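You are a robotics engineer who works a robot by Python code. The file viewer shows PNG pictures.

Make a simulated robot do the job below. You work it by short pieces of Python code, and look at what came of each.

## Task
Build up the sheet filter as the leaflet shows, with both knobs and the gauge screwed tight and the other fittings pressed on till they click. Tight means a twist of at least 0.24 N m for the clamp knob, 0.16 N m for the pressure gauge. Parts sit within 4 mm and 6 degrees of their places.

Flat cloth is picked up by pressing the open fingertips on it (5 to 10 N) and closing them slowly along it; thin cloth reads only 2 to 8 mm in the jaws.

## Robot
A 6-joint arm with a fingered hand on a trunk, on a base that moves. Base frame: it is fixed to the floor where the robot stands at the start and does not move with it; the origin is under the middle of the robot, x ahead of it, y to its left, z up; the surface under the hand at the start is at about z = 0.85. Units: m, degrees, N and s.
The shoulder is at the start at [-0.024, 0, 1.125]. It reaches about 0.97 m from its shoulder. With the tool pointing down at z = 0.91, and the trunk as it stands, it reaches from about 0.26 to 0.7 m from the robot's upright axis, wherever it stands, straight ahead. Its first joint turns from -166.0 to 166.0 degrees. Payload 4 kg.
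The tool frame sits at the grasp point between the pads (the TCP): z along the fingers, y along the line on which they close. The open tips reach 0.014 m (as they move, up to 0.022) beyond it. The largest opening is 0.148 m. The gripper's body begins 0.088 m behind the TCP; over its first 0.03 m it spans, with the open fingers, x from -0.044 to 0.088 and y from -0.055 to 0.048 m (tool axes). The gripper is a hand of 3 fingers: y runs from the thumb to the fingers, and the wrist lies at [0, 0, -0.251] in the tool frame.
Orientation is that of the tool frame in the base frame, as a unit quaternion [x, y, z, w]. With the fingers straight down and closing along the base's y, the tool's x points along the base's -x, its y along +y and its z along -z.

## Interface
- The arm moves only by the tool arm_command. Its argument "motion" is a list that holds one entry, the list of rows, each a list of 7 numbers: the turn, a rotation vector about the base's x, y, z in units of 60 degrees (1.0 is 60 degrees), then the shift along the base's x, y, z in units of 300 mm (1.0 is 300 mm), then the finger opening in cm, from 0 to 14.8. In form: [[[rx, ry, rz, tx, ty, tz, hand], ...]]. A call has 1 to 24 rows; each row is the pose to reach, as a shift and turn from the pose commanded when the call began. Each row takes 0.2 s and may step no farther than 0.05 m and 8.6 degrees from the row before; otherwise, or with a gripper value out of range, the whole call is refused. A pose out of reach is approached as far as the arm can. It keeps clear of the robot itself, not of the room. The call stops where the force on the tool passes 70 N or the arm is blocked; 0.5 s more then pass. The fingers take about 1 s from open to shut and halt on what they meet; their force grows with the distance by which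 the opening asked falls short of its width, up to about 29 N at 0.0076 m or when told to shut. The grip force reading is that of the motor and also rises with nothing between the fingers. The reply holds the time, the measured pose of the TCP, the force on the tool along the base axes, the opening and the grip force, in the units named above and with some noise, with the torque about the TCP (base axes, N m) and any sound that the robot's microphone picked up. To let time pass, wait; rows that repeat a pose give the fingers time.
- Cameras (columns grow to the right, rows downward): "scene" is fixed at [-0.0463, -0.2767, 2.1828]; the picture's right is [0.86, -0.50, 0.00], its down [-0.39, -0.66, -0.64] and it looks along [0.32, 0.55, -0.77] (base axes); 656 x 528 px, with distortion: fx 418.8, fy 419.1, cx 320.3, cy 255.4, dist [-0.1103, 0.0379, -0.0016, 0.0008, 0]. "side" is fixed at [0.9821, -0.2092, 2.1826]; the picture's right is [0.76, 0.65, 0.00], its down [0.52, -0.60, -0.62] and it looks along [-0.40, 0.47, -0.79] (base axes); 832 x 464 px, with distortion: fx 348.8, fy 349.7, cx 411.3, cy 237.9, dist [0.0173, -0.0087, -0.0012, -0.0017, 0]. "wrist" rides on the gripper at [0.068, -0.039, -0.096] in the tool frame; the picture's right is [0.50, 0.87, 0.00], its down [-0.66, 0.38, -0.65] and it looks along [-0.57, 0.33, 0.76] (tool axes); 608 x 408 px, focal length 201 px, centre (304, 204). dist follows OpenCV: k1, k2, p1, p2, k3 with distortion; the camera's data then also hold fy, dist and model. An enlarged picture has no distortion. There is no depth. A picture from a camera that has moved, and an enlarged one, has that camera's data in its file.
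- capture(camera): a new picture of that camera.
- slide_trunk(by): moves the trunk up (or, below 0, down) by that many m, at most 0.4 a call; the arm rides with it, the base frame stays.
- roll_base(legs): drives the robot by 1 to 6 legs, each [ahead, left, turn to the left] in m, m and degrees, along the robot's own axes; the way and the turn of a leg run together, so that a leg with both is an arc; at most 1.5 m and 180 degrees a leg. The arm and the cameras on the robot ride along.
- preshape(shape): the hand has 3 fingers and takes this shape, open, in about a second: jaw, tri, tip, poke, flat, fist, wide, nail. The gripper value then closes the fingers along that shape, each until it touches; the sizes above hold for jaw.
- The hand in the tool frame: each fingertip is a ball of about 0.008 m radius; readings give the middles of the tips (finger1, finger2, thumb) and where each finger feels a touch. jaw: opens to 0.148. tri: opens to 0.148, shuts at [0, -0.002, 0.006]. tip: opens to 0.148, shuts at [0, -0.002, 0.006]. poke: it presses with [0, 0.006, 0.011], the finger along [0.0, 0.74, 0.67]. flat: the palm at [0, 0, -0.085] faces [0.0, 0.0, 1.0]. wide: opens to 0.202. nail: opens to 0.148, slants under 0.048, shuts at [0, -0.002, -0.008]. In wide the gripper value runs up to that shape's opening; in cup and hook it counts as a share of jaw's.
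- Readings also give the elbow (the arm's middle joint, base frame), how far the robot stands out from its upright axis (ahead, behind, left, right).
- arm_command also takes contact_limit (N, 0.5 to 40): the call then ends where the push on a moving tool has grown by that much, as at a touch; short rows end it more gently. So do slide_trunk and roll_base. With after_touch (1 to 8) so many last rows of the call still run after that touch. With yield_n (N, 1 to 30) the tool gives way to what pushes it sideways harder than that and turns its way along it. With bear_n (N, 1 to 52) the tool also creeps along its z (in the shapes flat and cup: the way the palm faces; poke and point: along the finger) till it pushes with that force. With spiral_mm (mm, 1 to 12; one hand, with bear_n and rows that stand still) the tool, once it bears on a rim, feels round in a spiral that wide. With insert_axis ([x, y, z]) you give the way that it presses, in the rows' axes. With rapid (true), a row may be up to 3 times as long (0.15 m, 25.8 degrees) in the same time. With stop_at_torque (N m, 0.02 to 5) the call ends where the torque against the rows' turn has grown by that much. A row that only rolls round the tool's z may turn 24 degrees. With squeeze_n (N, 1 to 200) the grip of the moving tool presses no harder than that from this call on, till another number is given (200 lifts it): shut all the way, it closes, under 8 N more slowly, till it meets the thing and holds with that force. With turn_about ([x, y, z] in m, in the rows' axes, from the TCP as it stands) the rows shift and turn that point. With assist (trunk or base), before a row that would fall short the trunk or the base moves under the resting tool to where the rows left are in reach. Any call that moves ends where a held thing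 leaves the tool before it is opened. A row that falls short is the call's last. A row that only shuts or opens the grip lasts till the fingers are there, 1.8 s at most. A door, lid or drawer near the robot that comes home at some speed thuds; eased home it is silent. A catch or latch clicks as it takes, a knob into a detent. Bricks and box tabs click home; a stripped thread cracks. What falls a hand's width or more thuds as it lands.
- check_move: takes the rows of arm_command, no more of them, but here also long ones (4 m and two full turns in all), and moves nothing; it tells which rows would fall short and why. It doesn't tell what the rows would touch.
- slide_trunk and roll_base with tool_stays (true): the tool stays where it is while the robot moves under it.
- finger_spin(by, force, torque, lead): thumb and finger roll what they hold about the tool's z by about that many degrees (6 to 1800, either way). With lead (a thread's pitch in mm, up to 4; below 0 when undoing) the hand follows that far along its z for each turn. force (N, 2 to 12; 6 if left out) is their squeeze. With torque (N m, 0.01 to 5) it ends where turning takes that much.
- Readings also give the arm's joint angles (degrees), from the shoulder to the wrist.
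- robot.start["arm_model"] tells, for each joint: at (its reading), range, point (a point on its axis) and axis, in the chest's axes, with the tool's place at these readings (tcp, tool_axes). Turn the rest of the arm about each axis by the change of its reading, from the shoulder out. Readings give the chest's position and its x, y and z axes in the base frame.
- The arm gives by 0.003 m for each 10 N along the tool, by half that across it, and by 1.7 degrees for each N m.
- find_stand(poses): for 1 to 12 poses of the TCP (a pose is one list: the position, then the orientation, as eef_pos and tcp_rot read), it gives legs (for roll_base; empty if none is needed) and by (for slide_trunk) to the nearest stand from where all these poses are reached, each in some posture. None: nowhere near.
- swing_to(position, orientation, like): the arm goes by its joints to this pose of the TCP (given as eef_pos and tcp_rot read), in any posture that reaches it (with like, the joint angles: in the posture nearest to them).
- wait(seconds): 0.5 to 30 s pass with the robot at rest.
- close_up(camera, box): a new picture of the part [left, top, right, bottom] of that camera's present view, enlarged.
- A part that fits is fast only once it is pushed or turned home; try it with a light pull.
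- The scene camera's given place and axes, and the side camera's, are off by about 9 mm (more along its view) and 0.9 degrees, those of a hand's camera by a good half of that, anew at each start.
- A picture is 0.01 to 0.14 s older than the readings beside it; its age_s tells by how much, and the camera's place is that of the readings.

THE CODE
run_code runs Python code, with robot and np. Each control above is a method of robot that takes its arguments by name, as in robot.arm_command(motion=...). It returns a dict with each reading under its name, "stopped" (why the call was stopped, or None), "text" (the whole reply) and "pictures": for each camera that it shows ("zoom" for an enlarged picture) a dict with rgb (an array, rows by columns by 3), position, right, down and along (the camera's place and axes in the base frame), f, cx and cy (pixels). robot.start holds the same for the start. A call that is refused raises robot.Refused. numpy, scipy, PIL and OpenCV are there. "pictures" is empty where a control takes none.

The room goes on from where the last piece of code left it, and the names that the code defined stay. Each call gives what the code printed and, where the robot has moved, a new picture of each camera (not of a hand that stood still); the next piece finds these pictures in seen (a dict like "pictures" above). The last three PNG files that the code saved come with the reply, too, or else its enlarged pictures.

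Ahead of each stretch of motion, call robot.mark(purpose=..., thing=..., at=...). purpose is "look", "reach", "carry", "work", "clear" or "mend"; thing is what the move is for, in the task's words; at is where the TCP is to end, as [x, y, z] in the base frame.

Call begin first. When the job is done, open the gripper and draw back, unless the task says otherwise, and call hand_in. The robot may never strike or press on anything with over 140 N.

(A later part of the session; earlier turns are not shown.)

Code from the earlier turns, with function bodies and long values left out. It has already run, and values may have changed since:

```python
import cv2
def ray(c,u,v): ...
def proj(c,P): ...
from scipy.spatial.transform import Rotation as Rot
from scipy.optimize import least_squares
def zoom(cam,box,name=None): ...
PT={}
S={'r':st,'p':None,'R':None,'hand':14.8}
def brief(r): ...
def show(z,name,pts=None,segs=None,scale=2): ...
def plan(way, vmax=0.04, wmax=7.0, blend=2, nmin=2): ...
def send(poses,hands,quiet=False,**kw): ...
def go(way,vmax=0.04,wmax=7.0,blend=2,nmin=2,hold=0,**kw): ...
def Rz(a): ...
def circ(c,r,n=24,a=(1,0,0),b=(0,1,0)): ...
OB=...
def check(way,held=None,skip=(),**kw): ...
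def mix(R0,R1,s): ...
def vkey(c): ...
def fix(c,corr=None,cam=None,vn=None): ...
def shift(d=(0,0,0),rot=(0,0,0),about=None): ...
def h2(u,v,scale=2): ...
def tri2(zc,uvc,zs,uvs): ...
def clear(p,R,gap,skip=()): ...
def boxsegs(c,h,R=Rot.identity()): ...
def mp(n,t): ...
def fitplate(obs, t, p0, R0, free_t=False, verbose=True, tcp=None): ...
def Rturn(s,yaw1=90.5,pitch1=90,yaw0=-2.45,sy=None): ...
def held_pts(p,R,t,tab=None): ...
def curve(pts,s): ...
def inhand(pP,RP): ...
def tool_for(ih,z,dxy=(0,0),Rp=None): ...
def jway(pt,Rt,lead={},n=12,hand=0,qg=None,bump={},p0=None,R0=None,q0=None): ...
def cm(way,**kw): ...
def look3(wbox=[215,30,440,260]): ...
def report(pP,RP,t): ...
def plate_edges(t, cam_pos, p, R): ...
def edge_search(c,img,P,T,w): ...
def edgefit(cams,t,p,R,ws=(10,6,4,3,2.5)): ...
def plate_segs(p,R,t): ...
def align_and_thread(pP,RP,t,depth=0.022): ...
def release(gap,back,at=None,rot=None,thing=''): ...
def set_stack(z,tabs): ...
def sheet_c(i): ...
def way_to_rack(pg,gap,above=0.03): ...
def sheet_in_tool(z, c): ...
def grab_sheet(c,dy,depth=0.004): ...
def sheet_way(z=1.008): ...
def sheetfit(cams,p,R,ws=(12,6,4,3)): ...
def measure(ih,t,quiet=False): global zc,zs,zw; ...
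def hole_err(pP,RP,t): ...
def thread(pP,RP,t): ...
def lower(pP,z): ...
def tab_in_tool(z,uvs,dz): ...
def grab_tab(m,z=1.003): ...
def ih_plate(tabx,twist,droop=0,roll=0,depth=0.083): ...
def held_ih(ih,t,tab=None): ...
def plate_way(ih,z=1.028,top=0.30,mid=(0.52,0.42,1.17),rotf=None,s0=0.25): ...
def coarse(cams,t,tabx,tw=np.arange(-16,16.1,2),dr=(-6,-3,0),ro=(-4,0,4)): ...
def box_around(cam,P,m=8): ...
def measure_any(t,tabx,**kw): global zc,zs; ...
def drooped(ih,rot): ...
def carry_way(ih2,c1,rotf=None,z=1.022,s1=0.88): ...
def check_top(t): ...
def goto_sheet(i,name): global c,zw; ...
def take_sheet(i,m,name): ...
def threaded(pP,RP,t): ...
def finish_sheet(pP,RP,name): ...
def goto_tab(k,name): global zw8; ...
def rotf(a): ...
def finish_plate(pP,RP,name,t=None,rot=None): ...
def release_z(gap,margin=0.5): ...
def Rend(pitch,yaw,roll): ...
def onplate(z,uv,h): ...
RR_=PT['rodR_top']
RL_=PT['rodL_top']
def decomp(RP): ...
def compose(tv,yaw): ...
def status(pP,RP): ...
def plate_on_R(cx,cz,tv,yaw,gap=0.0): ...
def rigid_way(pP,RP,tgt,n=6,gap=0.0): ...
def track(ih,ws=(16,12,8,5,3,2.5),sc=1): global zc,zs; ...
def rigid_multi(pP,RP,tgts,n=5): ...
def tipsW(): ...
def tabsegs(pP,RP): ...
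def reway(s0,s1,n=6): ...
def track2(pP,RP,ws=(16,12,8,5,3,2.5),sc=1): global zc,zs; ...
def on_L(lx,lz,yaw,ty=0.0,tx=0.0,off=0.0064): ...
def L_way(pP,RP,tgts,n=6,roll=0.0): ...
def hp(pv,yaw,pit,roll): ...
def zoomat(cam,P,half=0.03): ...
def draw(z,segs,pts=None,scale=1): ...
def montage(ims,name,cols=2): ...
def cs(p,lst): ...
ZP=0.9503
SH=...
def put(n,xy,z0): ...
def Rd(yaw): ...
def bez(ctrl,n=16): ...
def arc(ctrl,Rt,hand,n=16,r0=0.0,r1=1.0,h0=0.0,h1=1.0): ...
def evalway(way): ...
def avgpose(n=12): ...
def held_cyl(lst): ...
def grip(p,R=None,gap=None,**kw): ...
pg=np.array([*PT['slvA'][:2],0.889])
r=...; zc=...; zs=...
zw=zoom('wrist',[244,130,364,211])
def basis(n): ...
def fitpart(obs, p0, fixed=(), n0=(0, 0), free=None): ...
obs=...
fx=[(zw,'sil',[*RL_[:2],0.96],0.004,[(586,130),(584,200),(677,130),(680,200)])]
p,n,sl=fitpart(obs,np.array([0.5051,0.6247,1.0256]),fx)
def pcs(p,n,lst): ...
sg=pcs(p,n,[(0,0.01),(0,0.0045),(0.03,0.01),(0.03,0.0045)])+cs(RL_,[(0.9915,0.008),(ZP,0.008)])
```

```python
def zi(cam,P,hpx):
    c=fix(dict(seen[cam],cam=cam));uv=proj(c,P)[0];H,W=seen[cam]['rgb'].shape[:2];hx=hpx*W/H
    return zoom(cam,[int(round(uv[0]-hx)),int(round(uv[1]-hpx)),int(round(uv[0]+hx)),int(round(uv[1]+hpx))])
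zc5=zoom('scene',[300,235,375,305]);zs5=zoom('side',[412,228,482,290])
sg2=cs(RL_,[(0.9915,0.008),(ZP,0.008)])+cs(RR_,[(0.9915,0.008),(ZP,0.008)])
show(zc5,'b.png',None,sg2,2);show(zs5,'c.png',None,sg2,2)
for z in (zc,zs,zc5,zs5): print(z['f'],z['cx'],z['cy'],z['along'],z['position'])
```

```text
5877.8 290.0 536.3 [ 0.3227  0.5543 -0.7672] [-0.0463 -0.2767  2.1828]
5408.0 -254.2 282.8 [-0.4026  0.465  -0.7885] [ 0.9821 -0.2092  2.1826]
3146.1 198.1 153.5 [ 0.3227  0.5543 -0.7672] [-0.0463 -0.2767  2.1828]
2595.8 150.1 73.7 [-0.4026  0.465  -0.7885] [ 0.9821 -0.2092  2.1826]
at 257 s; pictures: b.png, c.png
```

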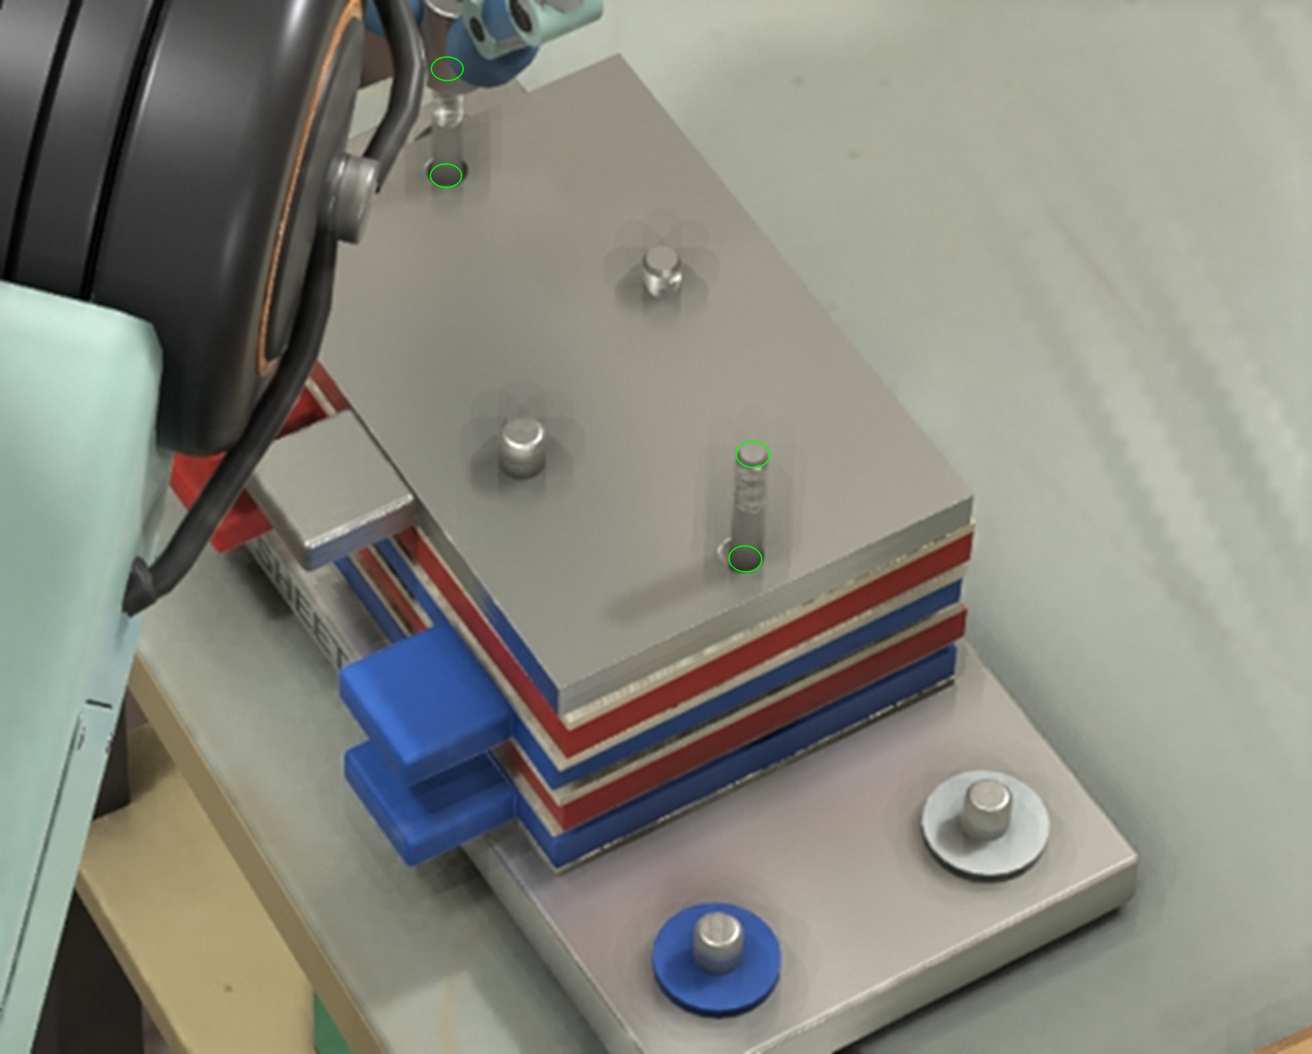

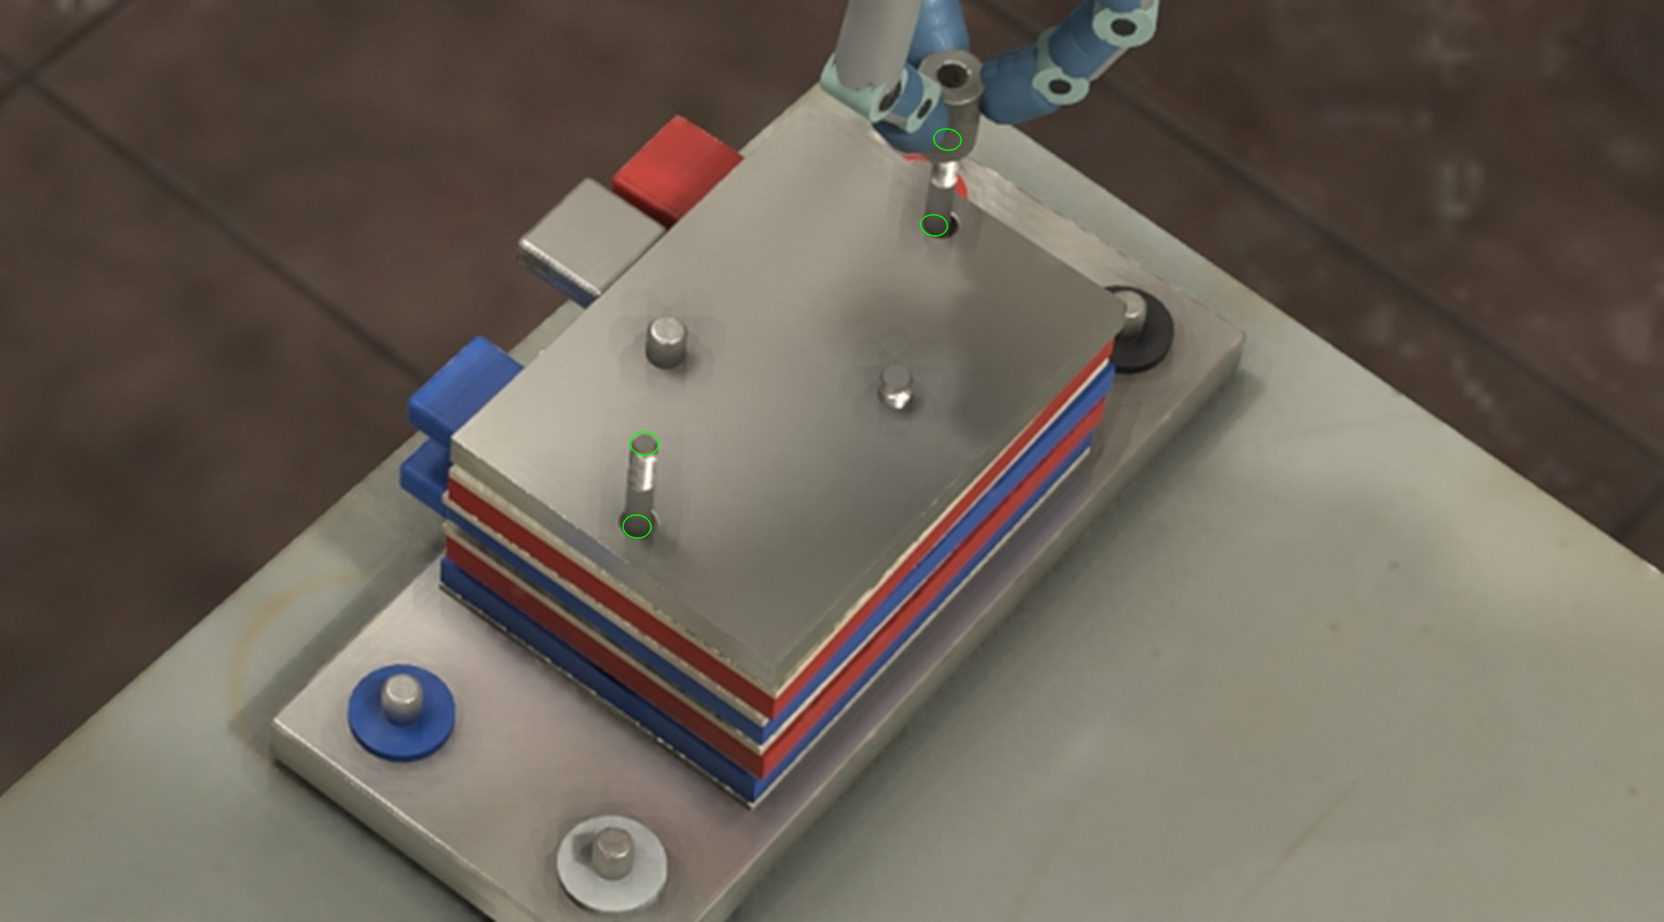

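```python
def aligned(p,n,L,xy,zb):
    # tool pose that sets the part upright with its foot (L under its top) at xy, zb
    b=p-n*L;ax=np.cross(n,[0,0,1]);dR=Rot.from_rotvec(ax)
    return np.array([xy[0],xy[1],zb])+dR.apply(S['p']-b),dR*S['R']
xyL=np.array([0.5044,0.6291])
a1=aligned(p,n,0.03,xyL,0.9945);a2=aligned(p,n,0.03,xyL+[0.0003,0.0002],ZP-0.001)
print(a1[0],a2[0])
robot.mark(purpose='carry',thing='sleeve',at=[float(a) for a in a2[0]])
poses=[((S['p']+a1[0])/2,mix(S['R'],a1[1],0.6)),a1]+[(a1[0]+(a2[0]-a1[0])*s,a1[1]) for s in (0.04,0.1,0.2,0.4,0.6,0.8,0.93,1.0)]
r=send(poses,[0]*len(poses),contact_limit=5)
zw=zoom('wrist',[244,130,364,211]);zc=zoomat('scene',RL_+[0,0,-0.01],0.045);zs=zoomat('side',RL_+[0,0,-0.01],0.045)
montage([draw(zw,None),draw(zc,None),draw(zs,None)],'a.png')
```

```text
[0.5037 0.6336 1.0233] [0.504  0.6338 0.9781]
t: 259.9 | eef_pos: [0.5054, 0.634, 0.9789] | tcp_rot: [-0.002, 1.0, -0.024, 0.017] | wrist_force: [0.9, -0.6, -0.8] | torque: [-0.02, 0.03, -0.03] | finger_gap: 0.0154 | gripper_force: 20.8 | fingertips: [[0.0113, 0.0049, 0.0045], [-0.0115, 0.0057, 0.0052], [0.0005, -0.0163, 0.0061]] | touch: [[0.0066, 0.0018, 0.0057], [-0.0082, 0.0024, 0.0049], [0.0005, -0.0114, 0.0056]] | joint angles: [-47.5, 45.7, 0.0, 62.6, -9.5, 67.6, -39.2] | joints allow a turn about the tool's z of: [210.0, -130.0] | robot x, y, heading: [0.071, 0.1769, 0.1]
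  actual [0.5033 0.6335 0.9791] err mm [-0.8 -0.3  1. ] deg [ 0.13 -0.1   0.17] stopped: None
at 260 s; pictures: scene, wrist, side, _t.png, a.png
```

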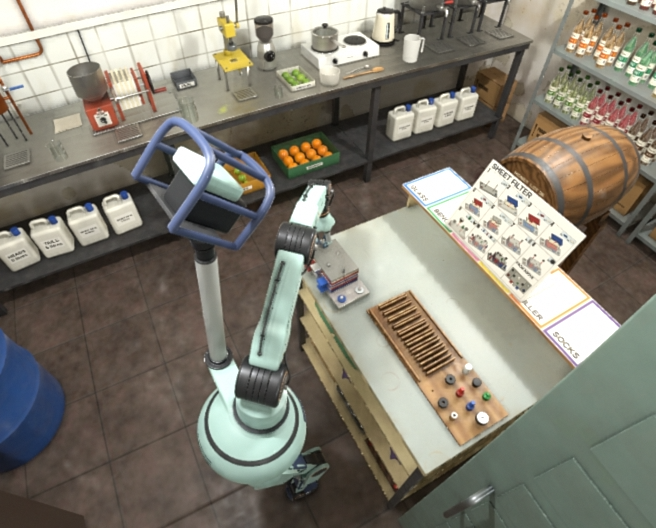

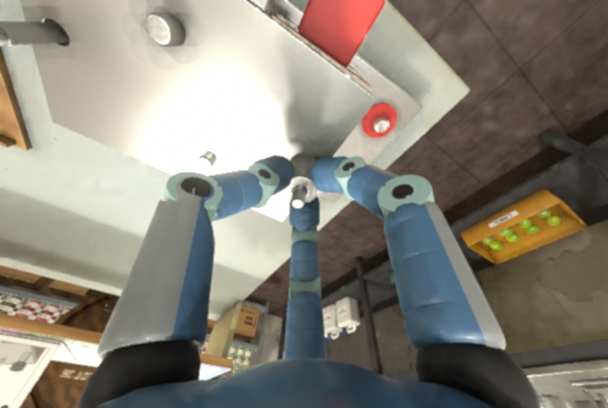

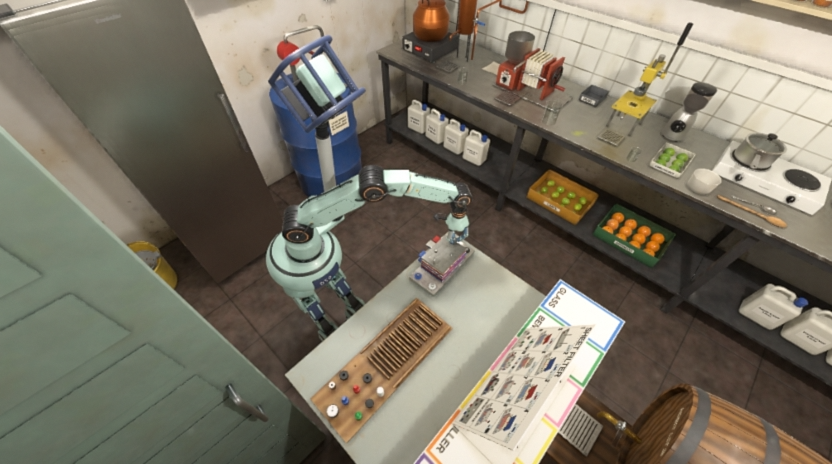

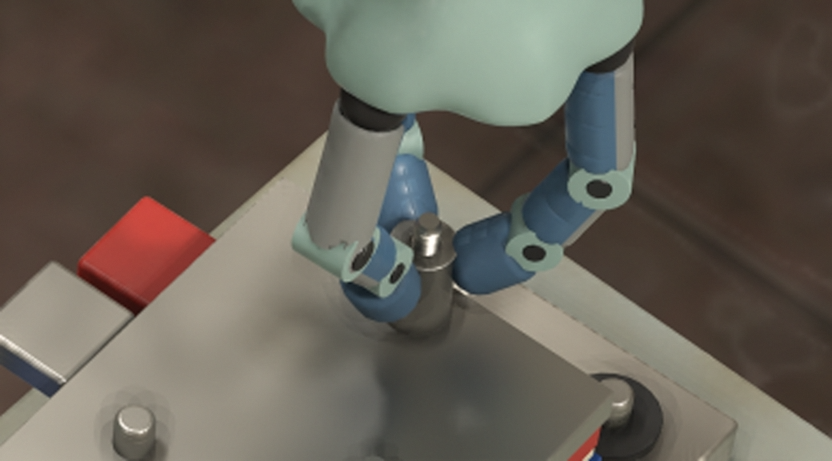

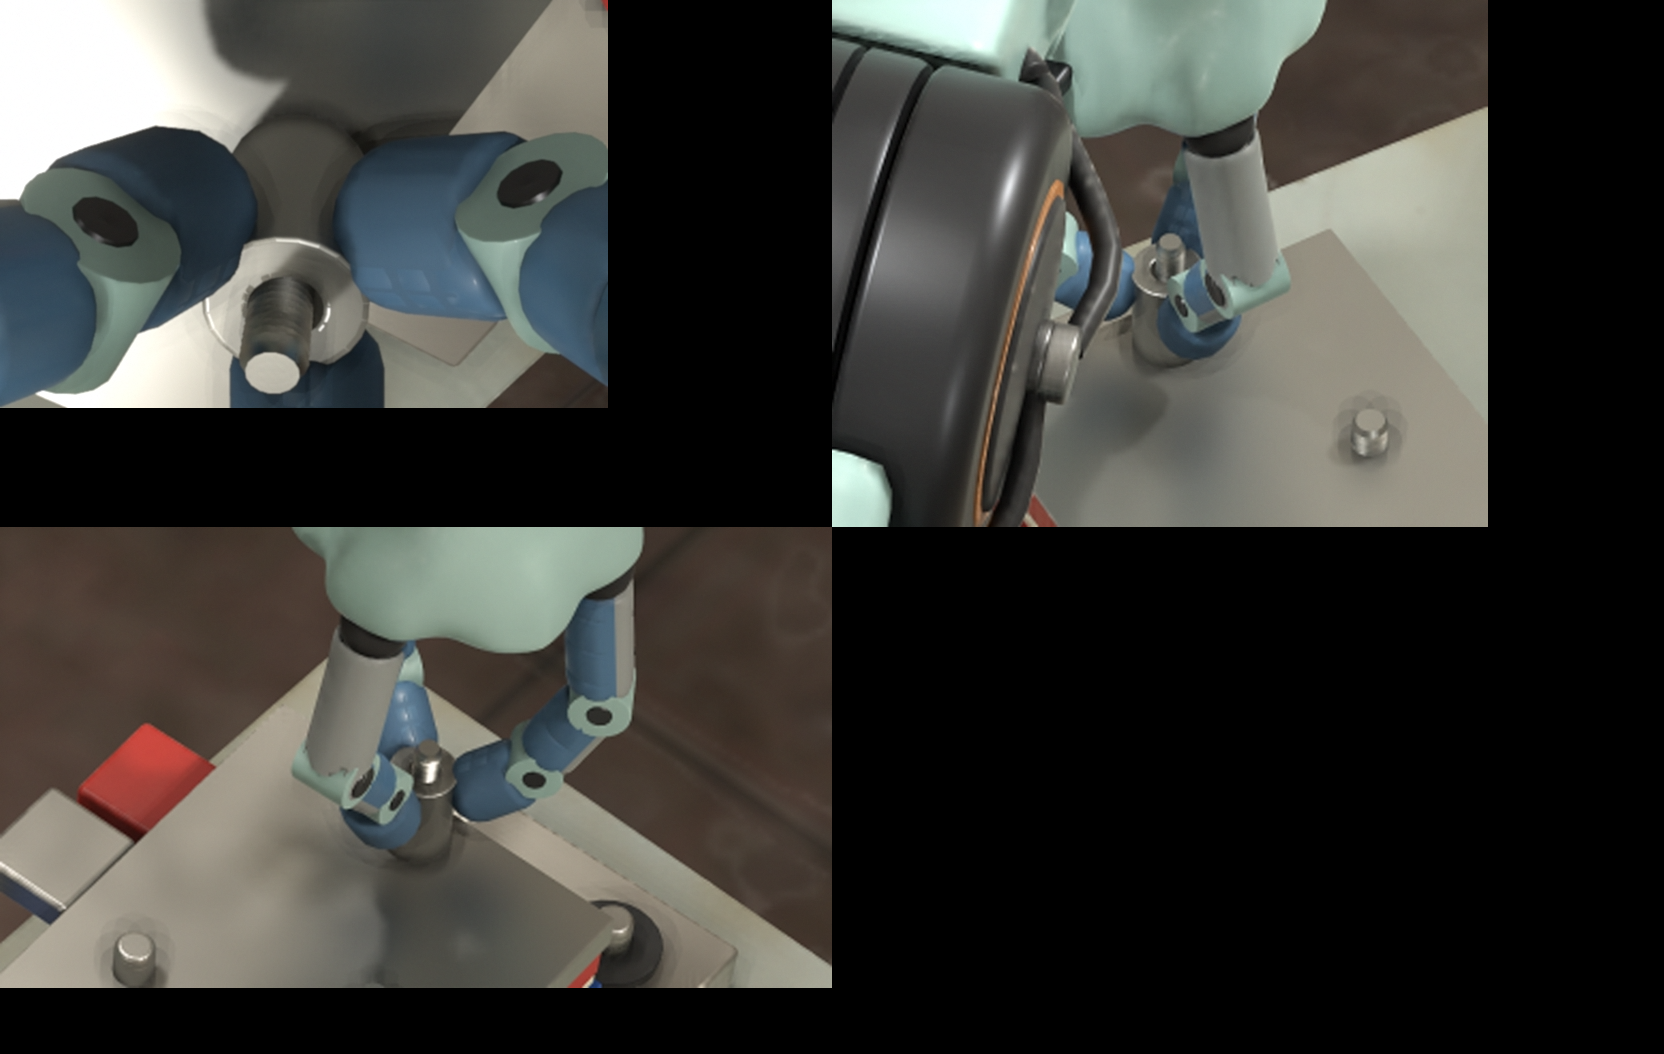

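```python
def draw(z,segs=None,pts=None,scale=1):
    im=cv2.resize(z['rgb'],None,fx=scale,fy=scale,interpolation=cv2.INTER_CUBIC).copy();c=fix(z)
    def px(uv): return tuple(int(round(((a+.5)*scale-.5)*8)) for a in uv)
    for sg in segs or []:
        uv=proj(c,np.array(sg))
        for a,b in zip(uv[:-1],uv[1:]): cv2.line(im,px(a),px(b),(0,255,0),1,cv2.LINE_AA,3)
    return im
z1=zoom('wrist',[270,172,330,212]);z2=zoom('wrist',[0,0,101,68])
g=z1['rgb'].astype(float);g=np.clip((g/255)**0.7*255,0,255).astype(np.uint8);z1b=dict(z1,rgb=g)
show(z1b,'a.png',None,None,2);show(z2,'b.png',None,None,2)
cf=fix(z1);P=np.array([[0.5044,0.6291,z] for z in (0.982,0.990)]);d=cf['position']-P[0];d[2]=0;d/=np.linalg.norm(d)
print(proj(cf,P+d*0.004)*2, cf['position'])
cf=fix(z2);P=np.array([[*RR_[:2],z] for z in (0.975,0.985)]);print(proj(cf,P)*2)
```

```text
[[563.4387 311.0605]
 [539.3721 487.1989]] [0.4362 0.6004 1.0754]
[[-103.7517  397.3067]
 [-498.7278  403.9164]]
at 260 s; pictures: a.png, b.png
```

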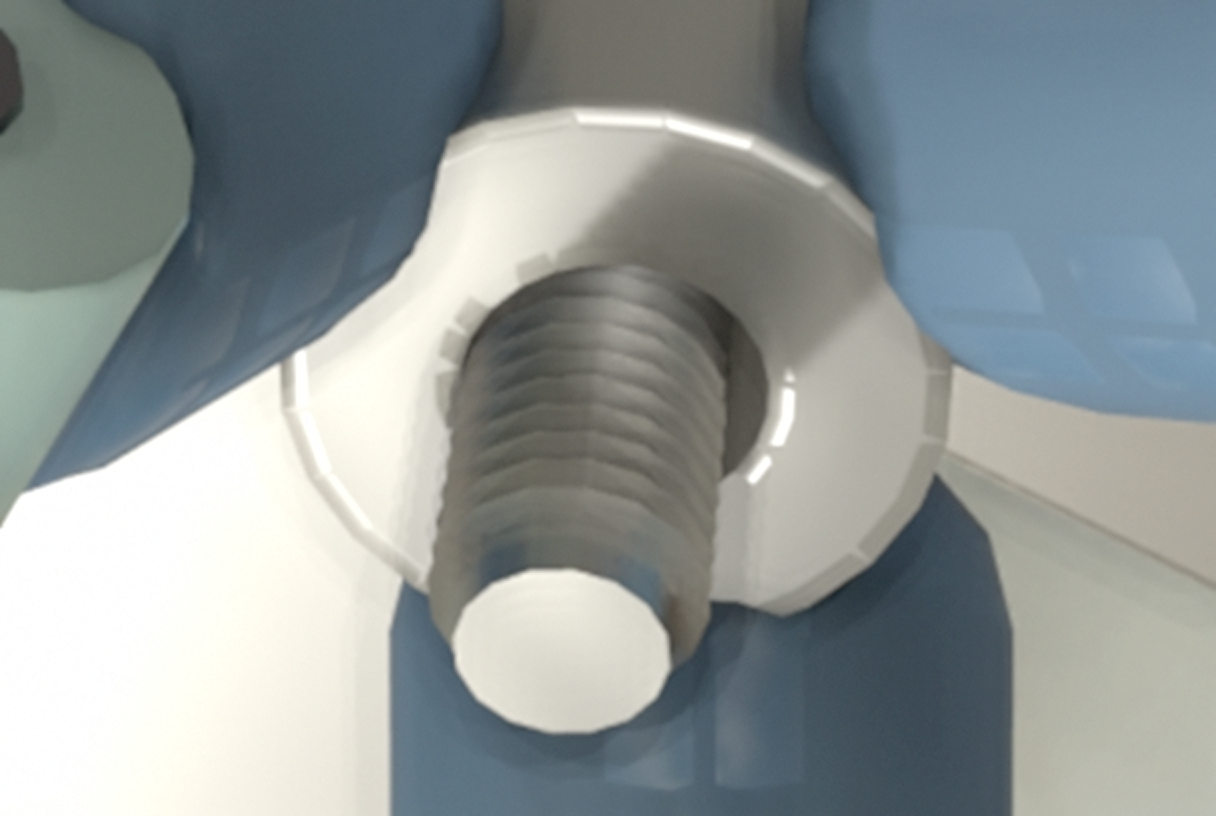

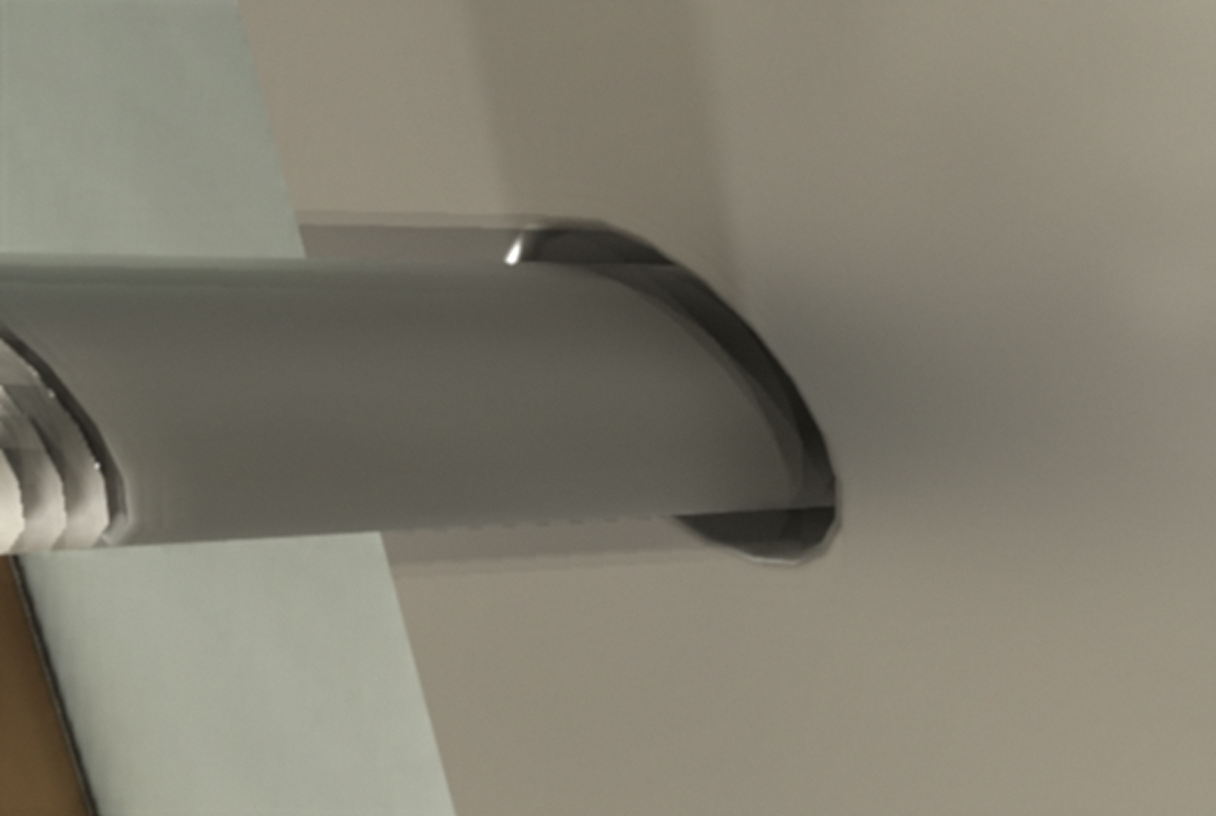

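```python
put('slvA',xyL,ZP)
def seg(p0,R0,ctrl,R1,h0,h1,n=16,r0=0.0,r1=1.0,g0=0.0,g1=1.0):
    out=[]
    for i,p in enumerate(bez([p0]+list(ctrl),n)):
        s=(i+1)/n;out.append((p,mix(R0,R1,np.clip((s-r0)/(r1-r0),0,1)),h0+(h1-h0)*np.clip((s-g0)/(g1-g0),0,1)))
    return out
def let_go(gap,up,thing,R1=None,shift=(0,0,0)):
    p=S['p'].copy();R=S['R'];R1=R if R1 is None else R1
    d=[0,0,0.08,0.3,0.62,1.0];poses=[(p+np.array([0,0,up*a])+np.array(shift)*max(0,a-0.3)/0.7,mix(R,R1,a)) for a in d]
    robot.mark(purpose='clear',thing=thing,at=[float(a) for a in poses[-1][0]])
    return send(poses,[gap]*len(poses),quiet=True)
def gpose(n,z,yaw,off):
    R=Rd(yaw);return np.array([*PT[n][:2],z])+R.apply([0,off,0]),R
pg,Rg=gpose('slvB',0.888,0,0.0033);print(clear(pg,Rg,3.3,skip=('slvB',)),clear(pg,Rg,3.3)[0])
r=let_go(3.3,0.04,'sleeve',Rd(0));brief(r)
way=seg(S['p'],S['R'],[S['p']+[0,-0.03,0.04],[0.52,0.25,1.06],pg+[0,0.0,0.16],pg+[0,0,0.035]],Rg,3.3,3.3)
check(way,vmax=0.045)
robot.mark(purpose='reach',thing='sleeve',at=[float(a) for a in pg])
poses,hs=plan(way+[(pg+[0,0,0.012],Rg,3.3)],vmax=0.045)
poses+=[(pg+[0,0,0.004],Rg),(pg,Rg),(pg,Rg),(pg,Rg)];hs+=[3.3,3.3,3.3,0];print(len(poses))
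```

```text
[(13.0, 'tray'), (15.7, 'knobA'), (20.0, 'table')] (3.2, 'slvB')
t: 262.1 | eef_pos: [0.5041, 0.6352, 1.0198] | tcp_rot: [-0.001, 1.0, 0.0, -0.001] | wrist_force: [-0.7, 0.2, 1.0] | torque: [0.03, -0.01, 0.03] | finger_gap: 0.0329 | gripper_force: 0.1 | fingertips: [[0.0208, 0.0116, 0.0056], [-0.0214, 0.0134, 0.0065], [0.0002, -0.0233, 0.0059]] | joint angles: [-46.6, 43.0, 0.0, 60.8, -5.8, 71.2, -42.1] | joints allow a turn about the tool's z of: [210.0, -130.0] | robot x, y, heading: [0.071, 0.1769, 0.1]
rows 20 ikerr 0.0 qend [  32.   37.    0.   88.    5.   49. -125.] max dq [6. 5. 0. 7. 1. 3. 6.] min|q6| 49.0
   [(('hand', 'slvB'), np.float64(19.9), 19), (('hand', 'rodL'), np.float64(22.7), 0), (('hand', 'slvA'), np.float64(29.3), 0), (('hand', 'knobA'), np.float64(35.1), 19), (('hand', 'blue'), np.float64(35.3), 19), (('hand', 'rodR'), np.float64(37.7), 3)]
24
at 262 s; pictures: scene, wrist, side
```

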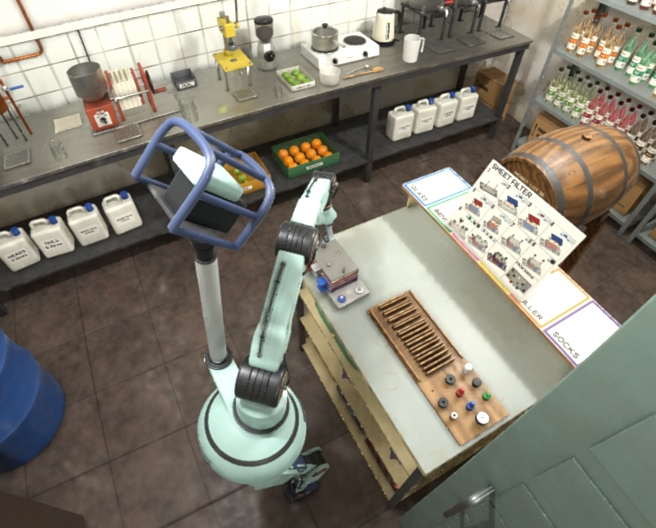

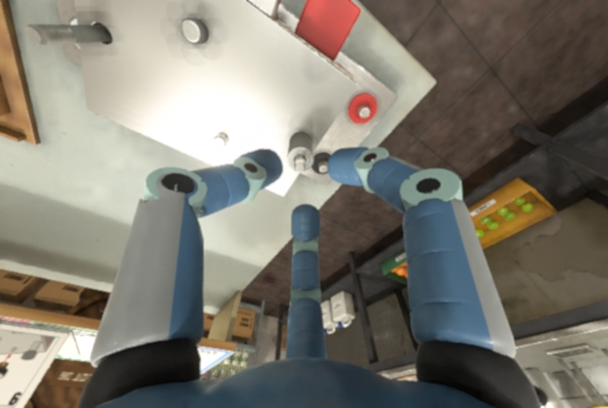

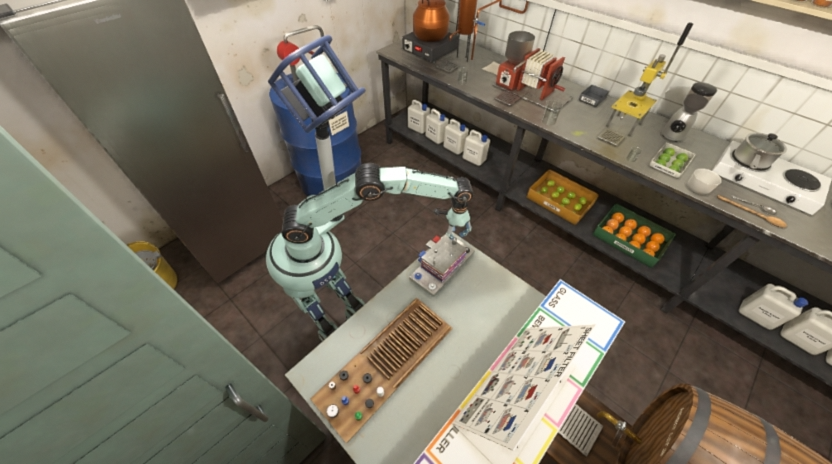

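```python
r=go(way,vmax=0.045,quiet=True)
zw0=zoom('wrist',[224,100,384,207]);im0=draw(zw0,cs(PT['slvB'],[(0.8914,0.02),(0.861,0.02)]))
r=grip(pg,gap=3.3)
if 0.013<r['finger_gap']<0.023:
    del OB['slvB']
    ph=np.array([RR_[0],RR_[1]+0.004,0.9915+0.028+0.006])
    way=[(pg+[0,0,0.02],S['R'],0)]+seg(pg+[0,0,0.02],S['R'],[pg+[0,0.0,0.14],[0.52,0.22,1.07],ph+[0,-0.03,0.04],ph],Rd(0),0,0)
    check(way,held=held_cyl([(0.01,-0.002,0.028)]),vmax=0.045)
    robot.mark(purpose='carry',thing='sleeve',at=[float(RR_[0]),float(RR_[1]+0.004),0.9783])
    r=go(way,vmax=0.045,hold=1)
    zw=zoom('wrist',[244,130,364,211]);zc=zoomat('scene',RR_+[0,0,0.015],0.045);zs=zoomat('side',RR_+[0,0,0.015],0.045)
    show(zw,'a.png',None,None,2);show(zc,'b.png',None,None,2);show(zs,'c.png',None,None,2)
```

```text
t: 269.0 | eef_pos: [0.5345, -0.1163, 0.8891] | tcp_rot: [-0.001, 1.0, 0.0, -0.001] | wrist_force: [-0.8, 0.0, 0.6] | mean force: [-0.09, -0.42, 0.2] | torque: [-0.07, 0.02, -0.03] | finger_gap: 0.0181 | gripper_force: 28.8 | fingertips: [[0.0047, 0.003, 0.0021], [-0.0097, 0.0074, 0.0039], [0.0, -0.019, 0.0046]] | touch: [[0.0002, -0.0003, 0.0047], [-0.0065, 0.003, 0.0031], [-0.0019, -0.0156, 0.005]] | joint angles: [31.6, 39.7, 0.0, 88.8, 5.5, 45.2, -125.5] | joints allow a turn about the tool's z of: [290.0, -40.0] | robot x, y, heading: [0.071, 0.1769, 0.1]
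  actual [ 0.5341 -0.1177  0.889 ] err mm [0.2 0.5 1. ] deg [-0.04  0.08  0.2 ] stopped: None
rows 17 ikerr 0.0 qend [-36.  27.   0.  88.  -5.  59. -52.] max dq [6. 5. 0. 4. 1. 3. 6.] min|q6| 47.0
   [(('held', 'rodR'), np.float64(5.5), 16), (('held', 'tray'), np.float64(6.1), 0), (('held', 'table'), np.float64(13.1), 0), (('held', 'knobA'), np.float64(17.5), 1), (('hand', 'rodR'), np.float64(19.5), 16), (('hand', 'knobA'), np.float64(19.9), 0)]
t: 269.7 | eef_pos: [0.535, -0.1163, 0.8887] | tcp_rot: [-0.001, 1.0, 0.0, -0.001] | wrist_force: [0.9, 0.5, -0.1] | torque: [0.0, -0.02, 0.01] | finger_gap: 0.0045 | gripper_force: 0.1 | fingertips: [[0.0043, 0.0008, 0.0046], [-0.009, 0.0059, 0.0067], [0.0001, -0.0155, 0.0062]] | joint angles: [31.6, 39.8, 0.0, 88.8, 5.5, 45.2, -125.5] | joints allow a turn about the tool's z of: [290.0, -40.0] | robot x, y, heading: [0.071, 0.1769, 0.1] | stopped in row 2: the held thing left the tool; the commanded pose is now the measured one
  actual [ 0.5342 -0.1174  0.889 ] err mm [  28.9 -606.8 -136.5] deg [-0.05  0.06  0.2 ] stopped: stopped in row 2: the held thing left the tool; the commanded pose is now the measured one
at 270 s; pictures: scene, wrist, side, a.png, b.png, c.png
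```

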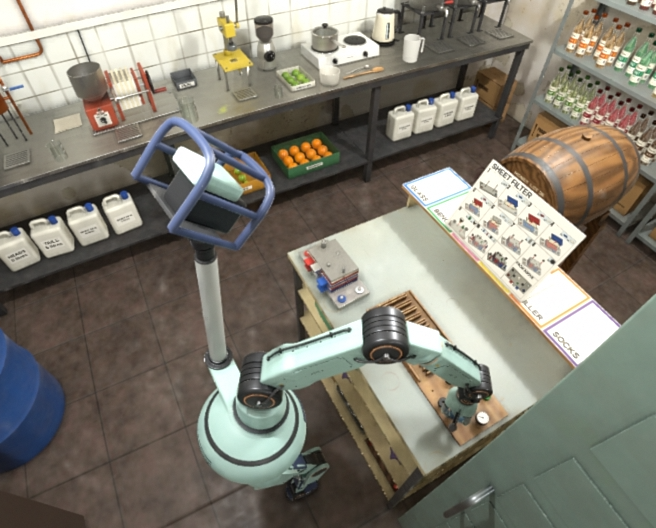

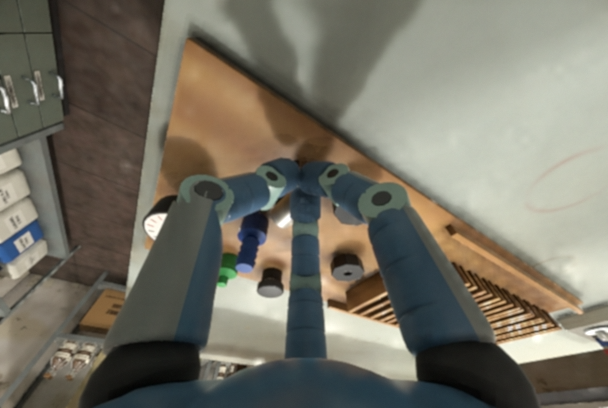

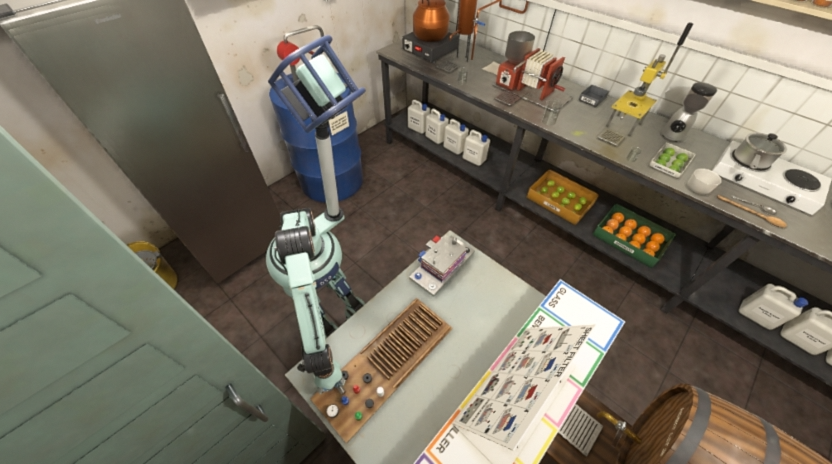

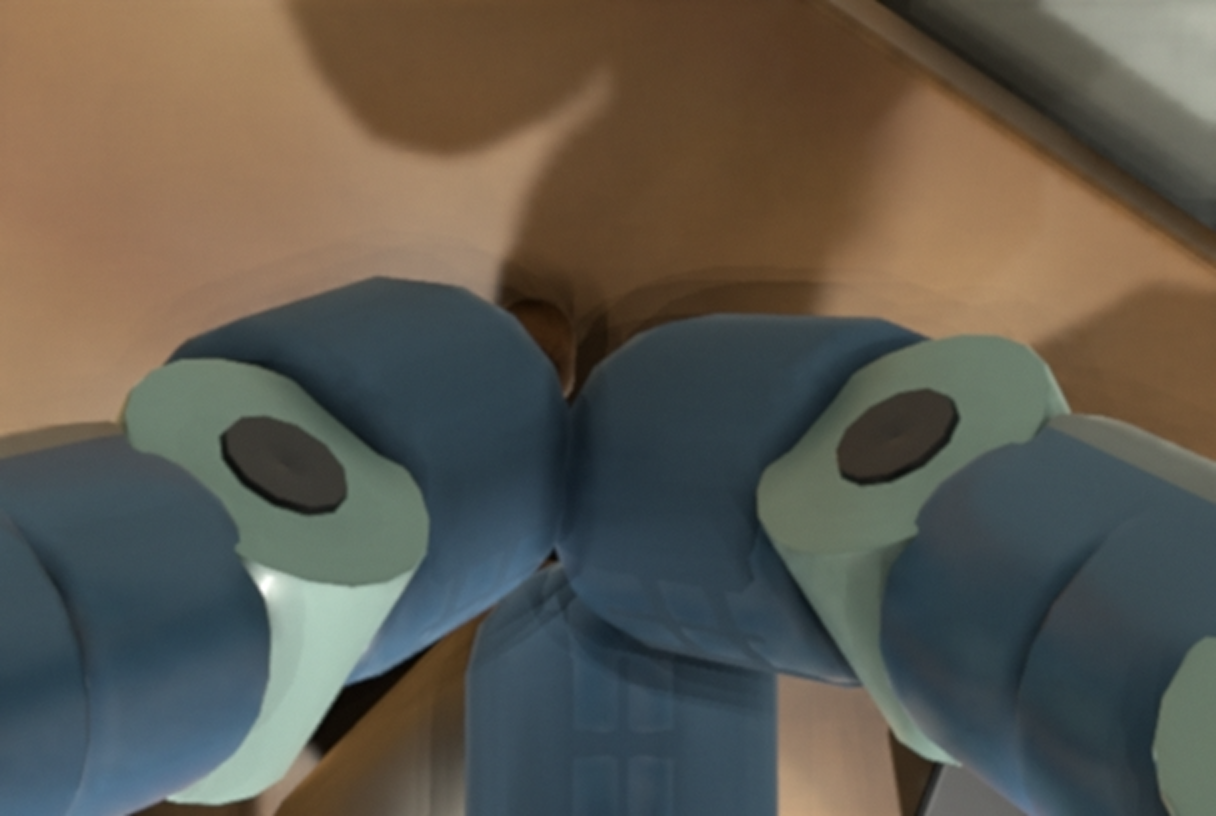

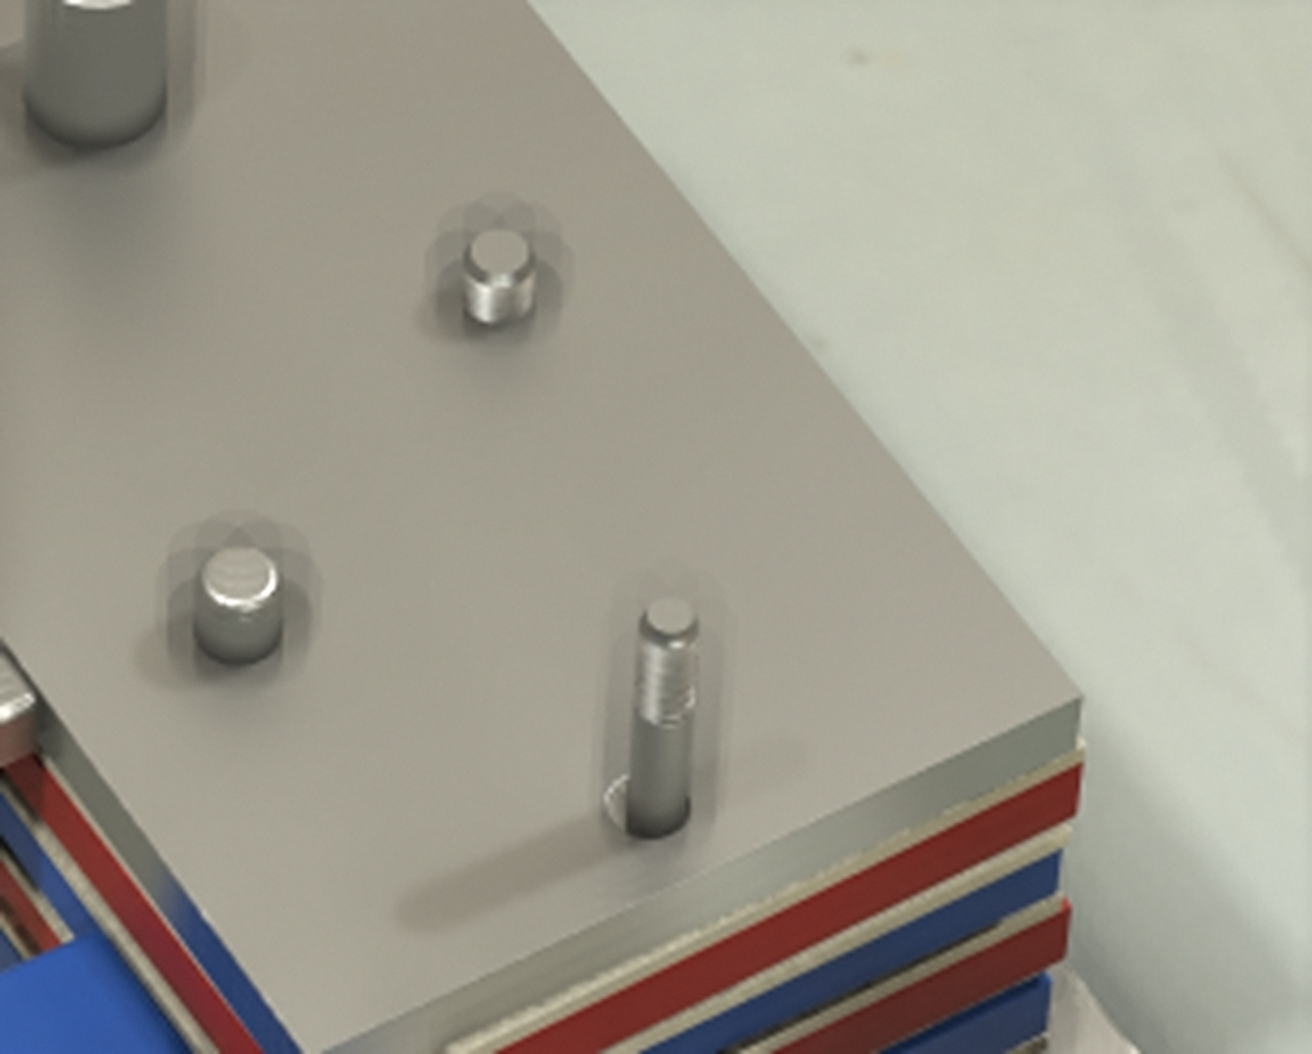

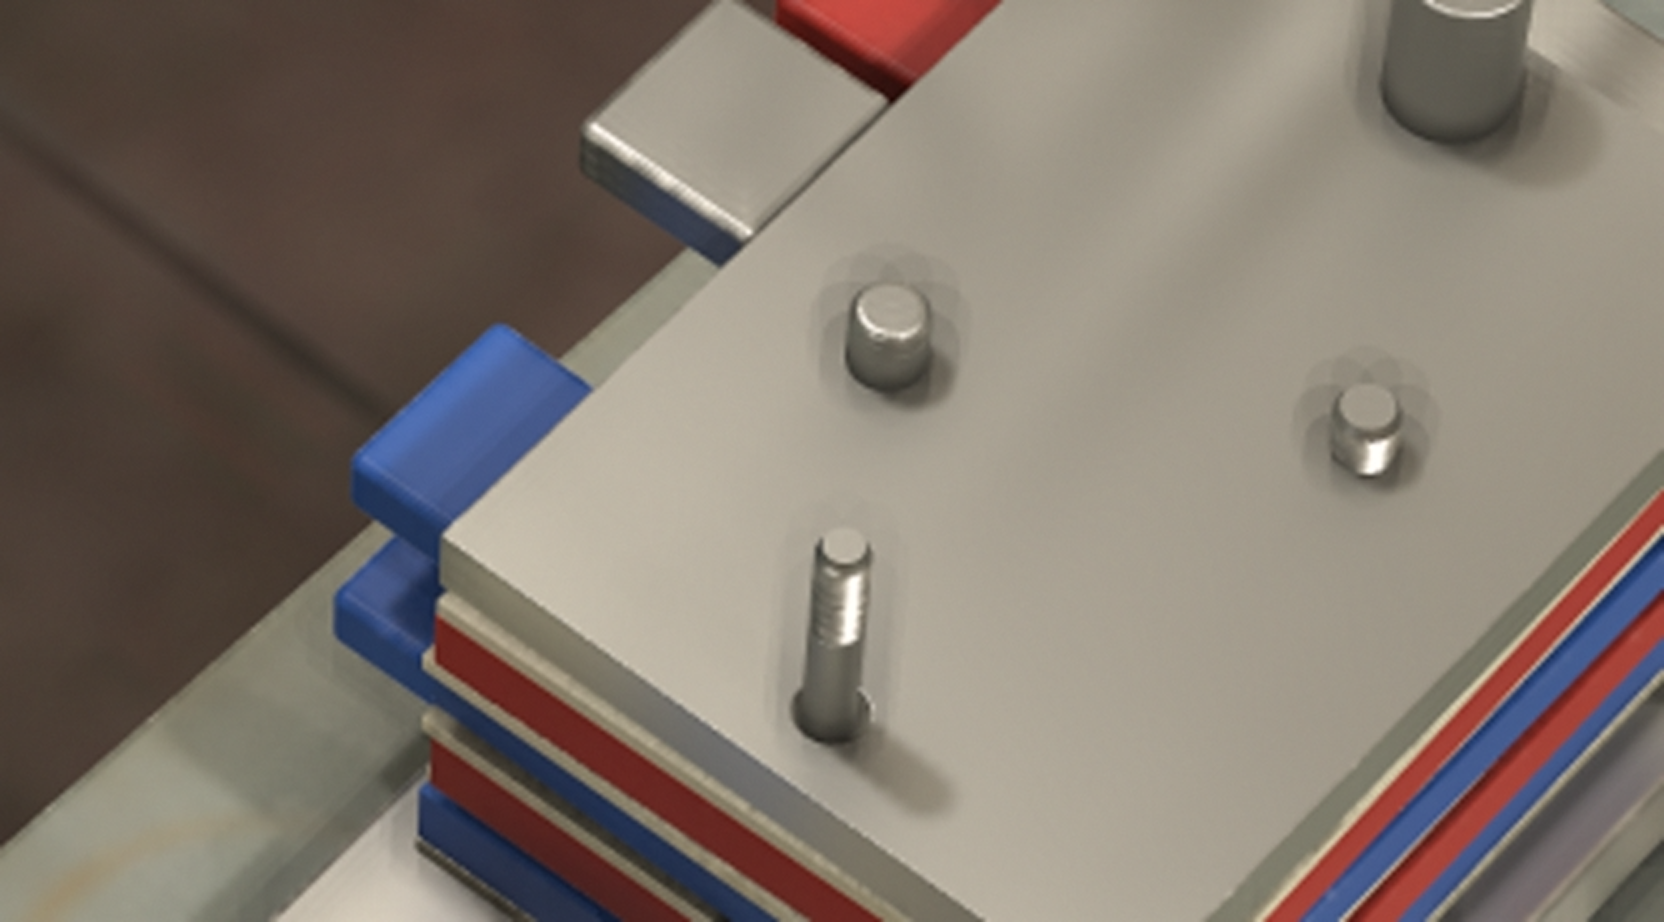

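```python
zw=zoom('wrist',[200,130,400,264]);zc=zoomat('scene',[0.575,-0.125,0.87],0.075);zs=zoomat('side',[0.575,-0.125,0.87],0.075)
tp={k:PT[k] for k in SH if k!='slvA'}
show(zw,'a.png',tp,None,2);show(zc,'b.png',tp,None,2);show(zs,'c.png',tp,None,2)
```

```text
at 270 s; pictures: a.png, b.png, c.png
```

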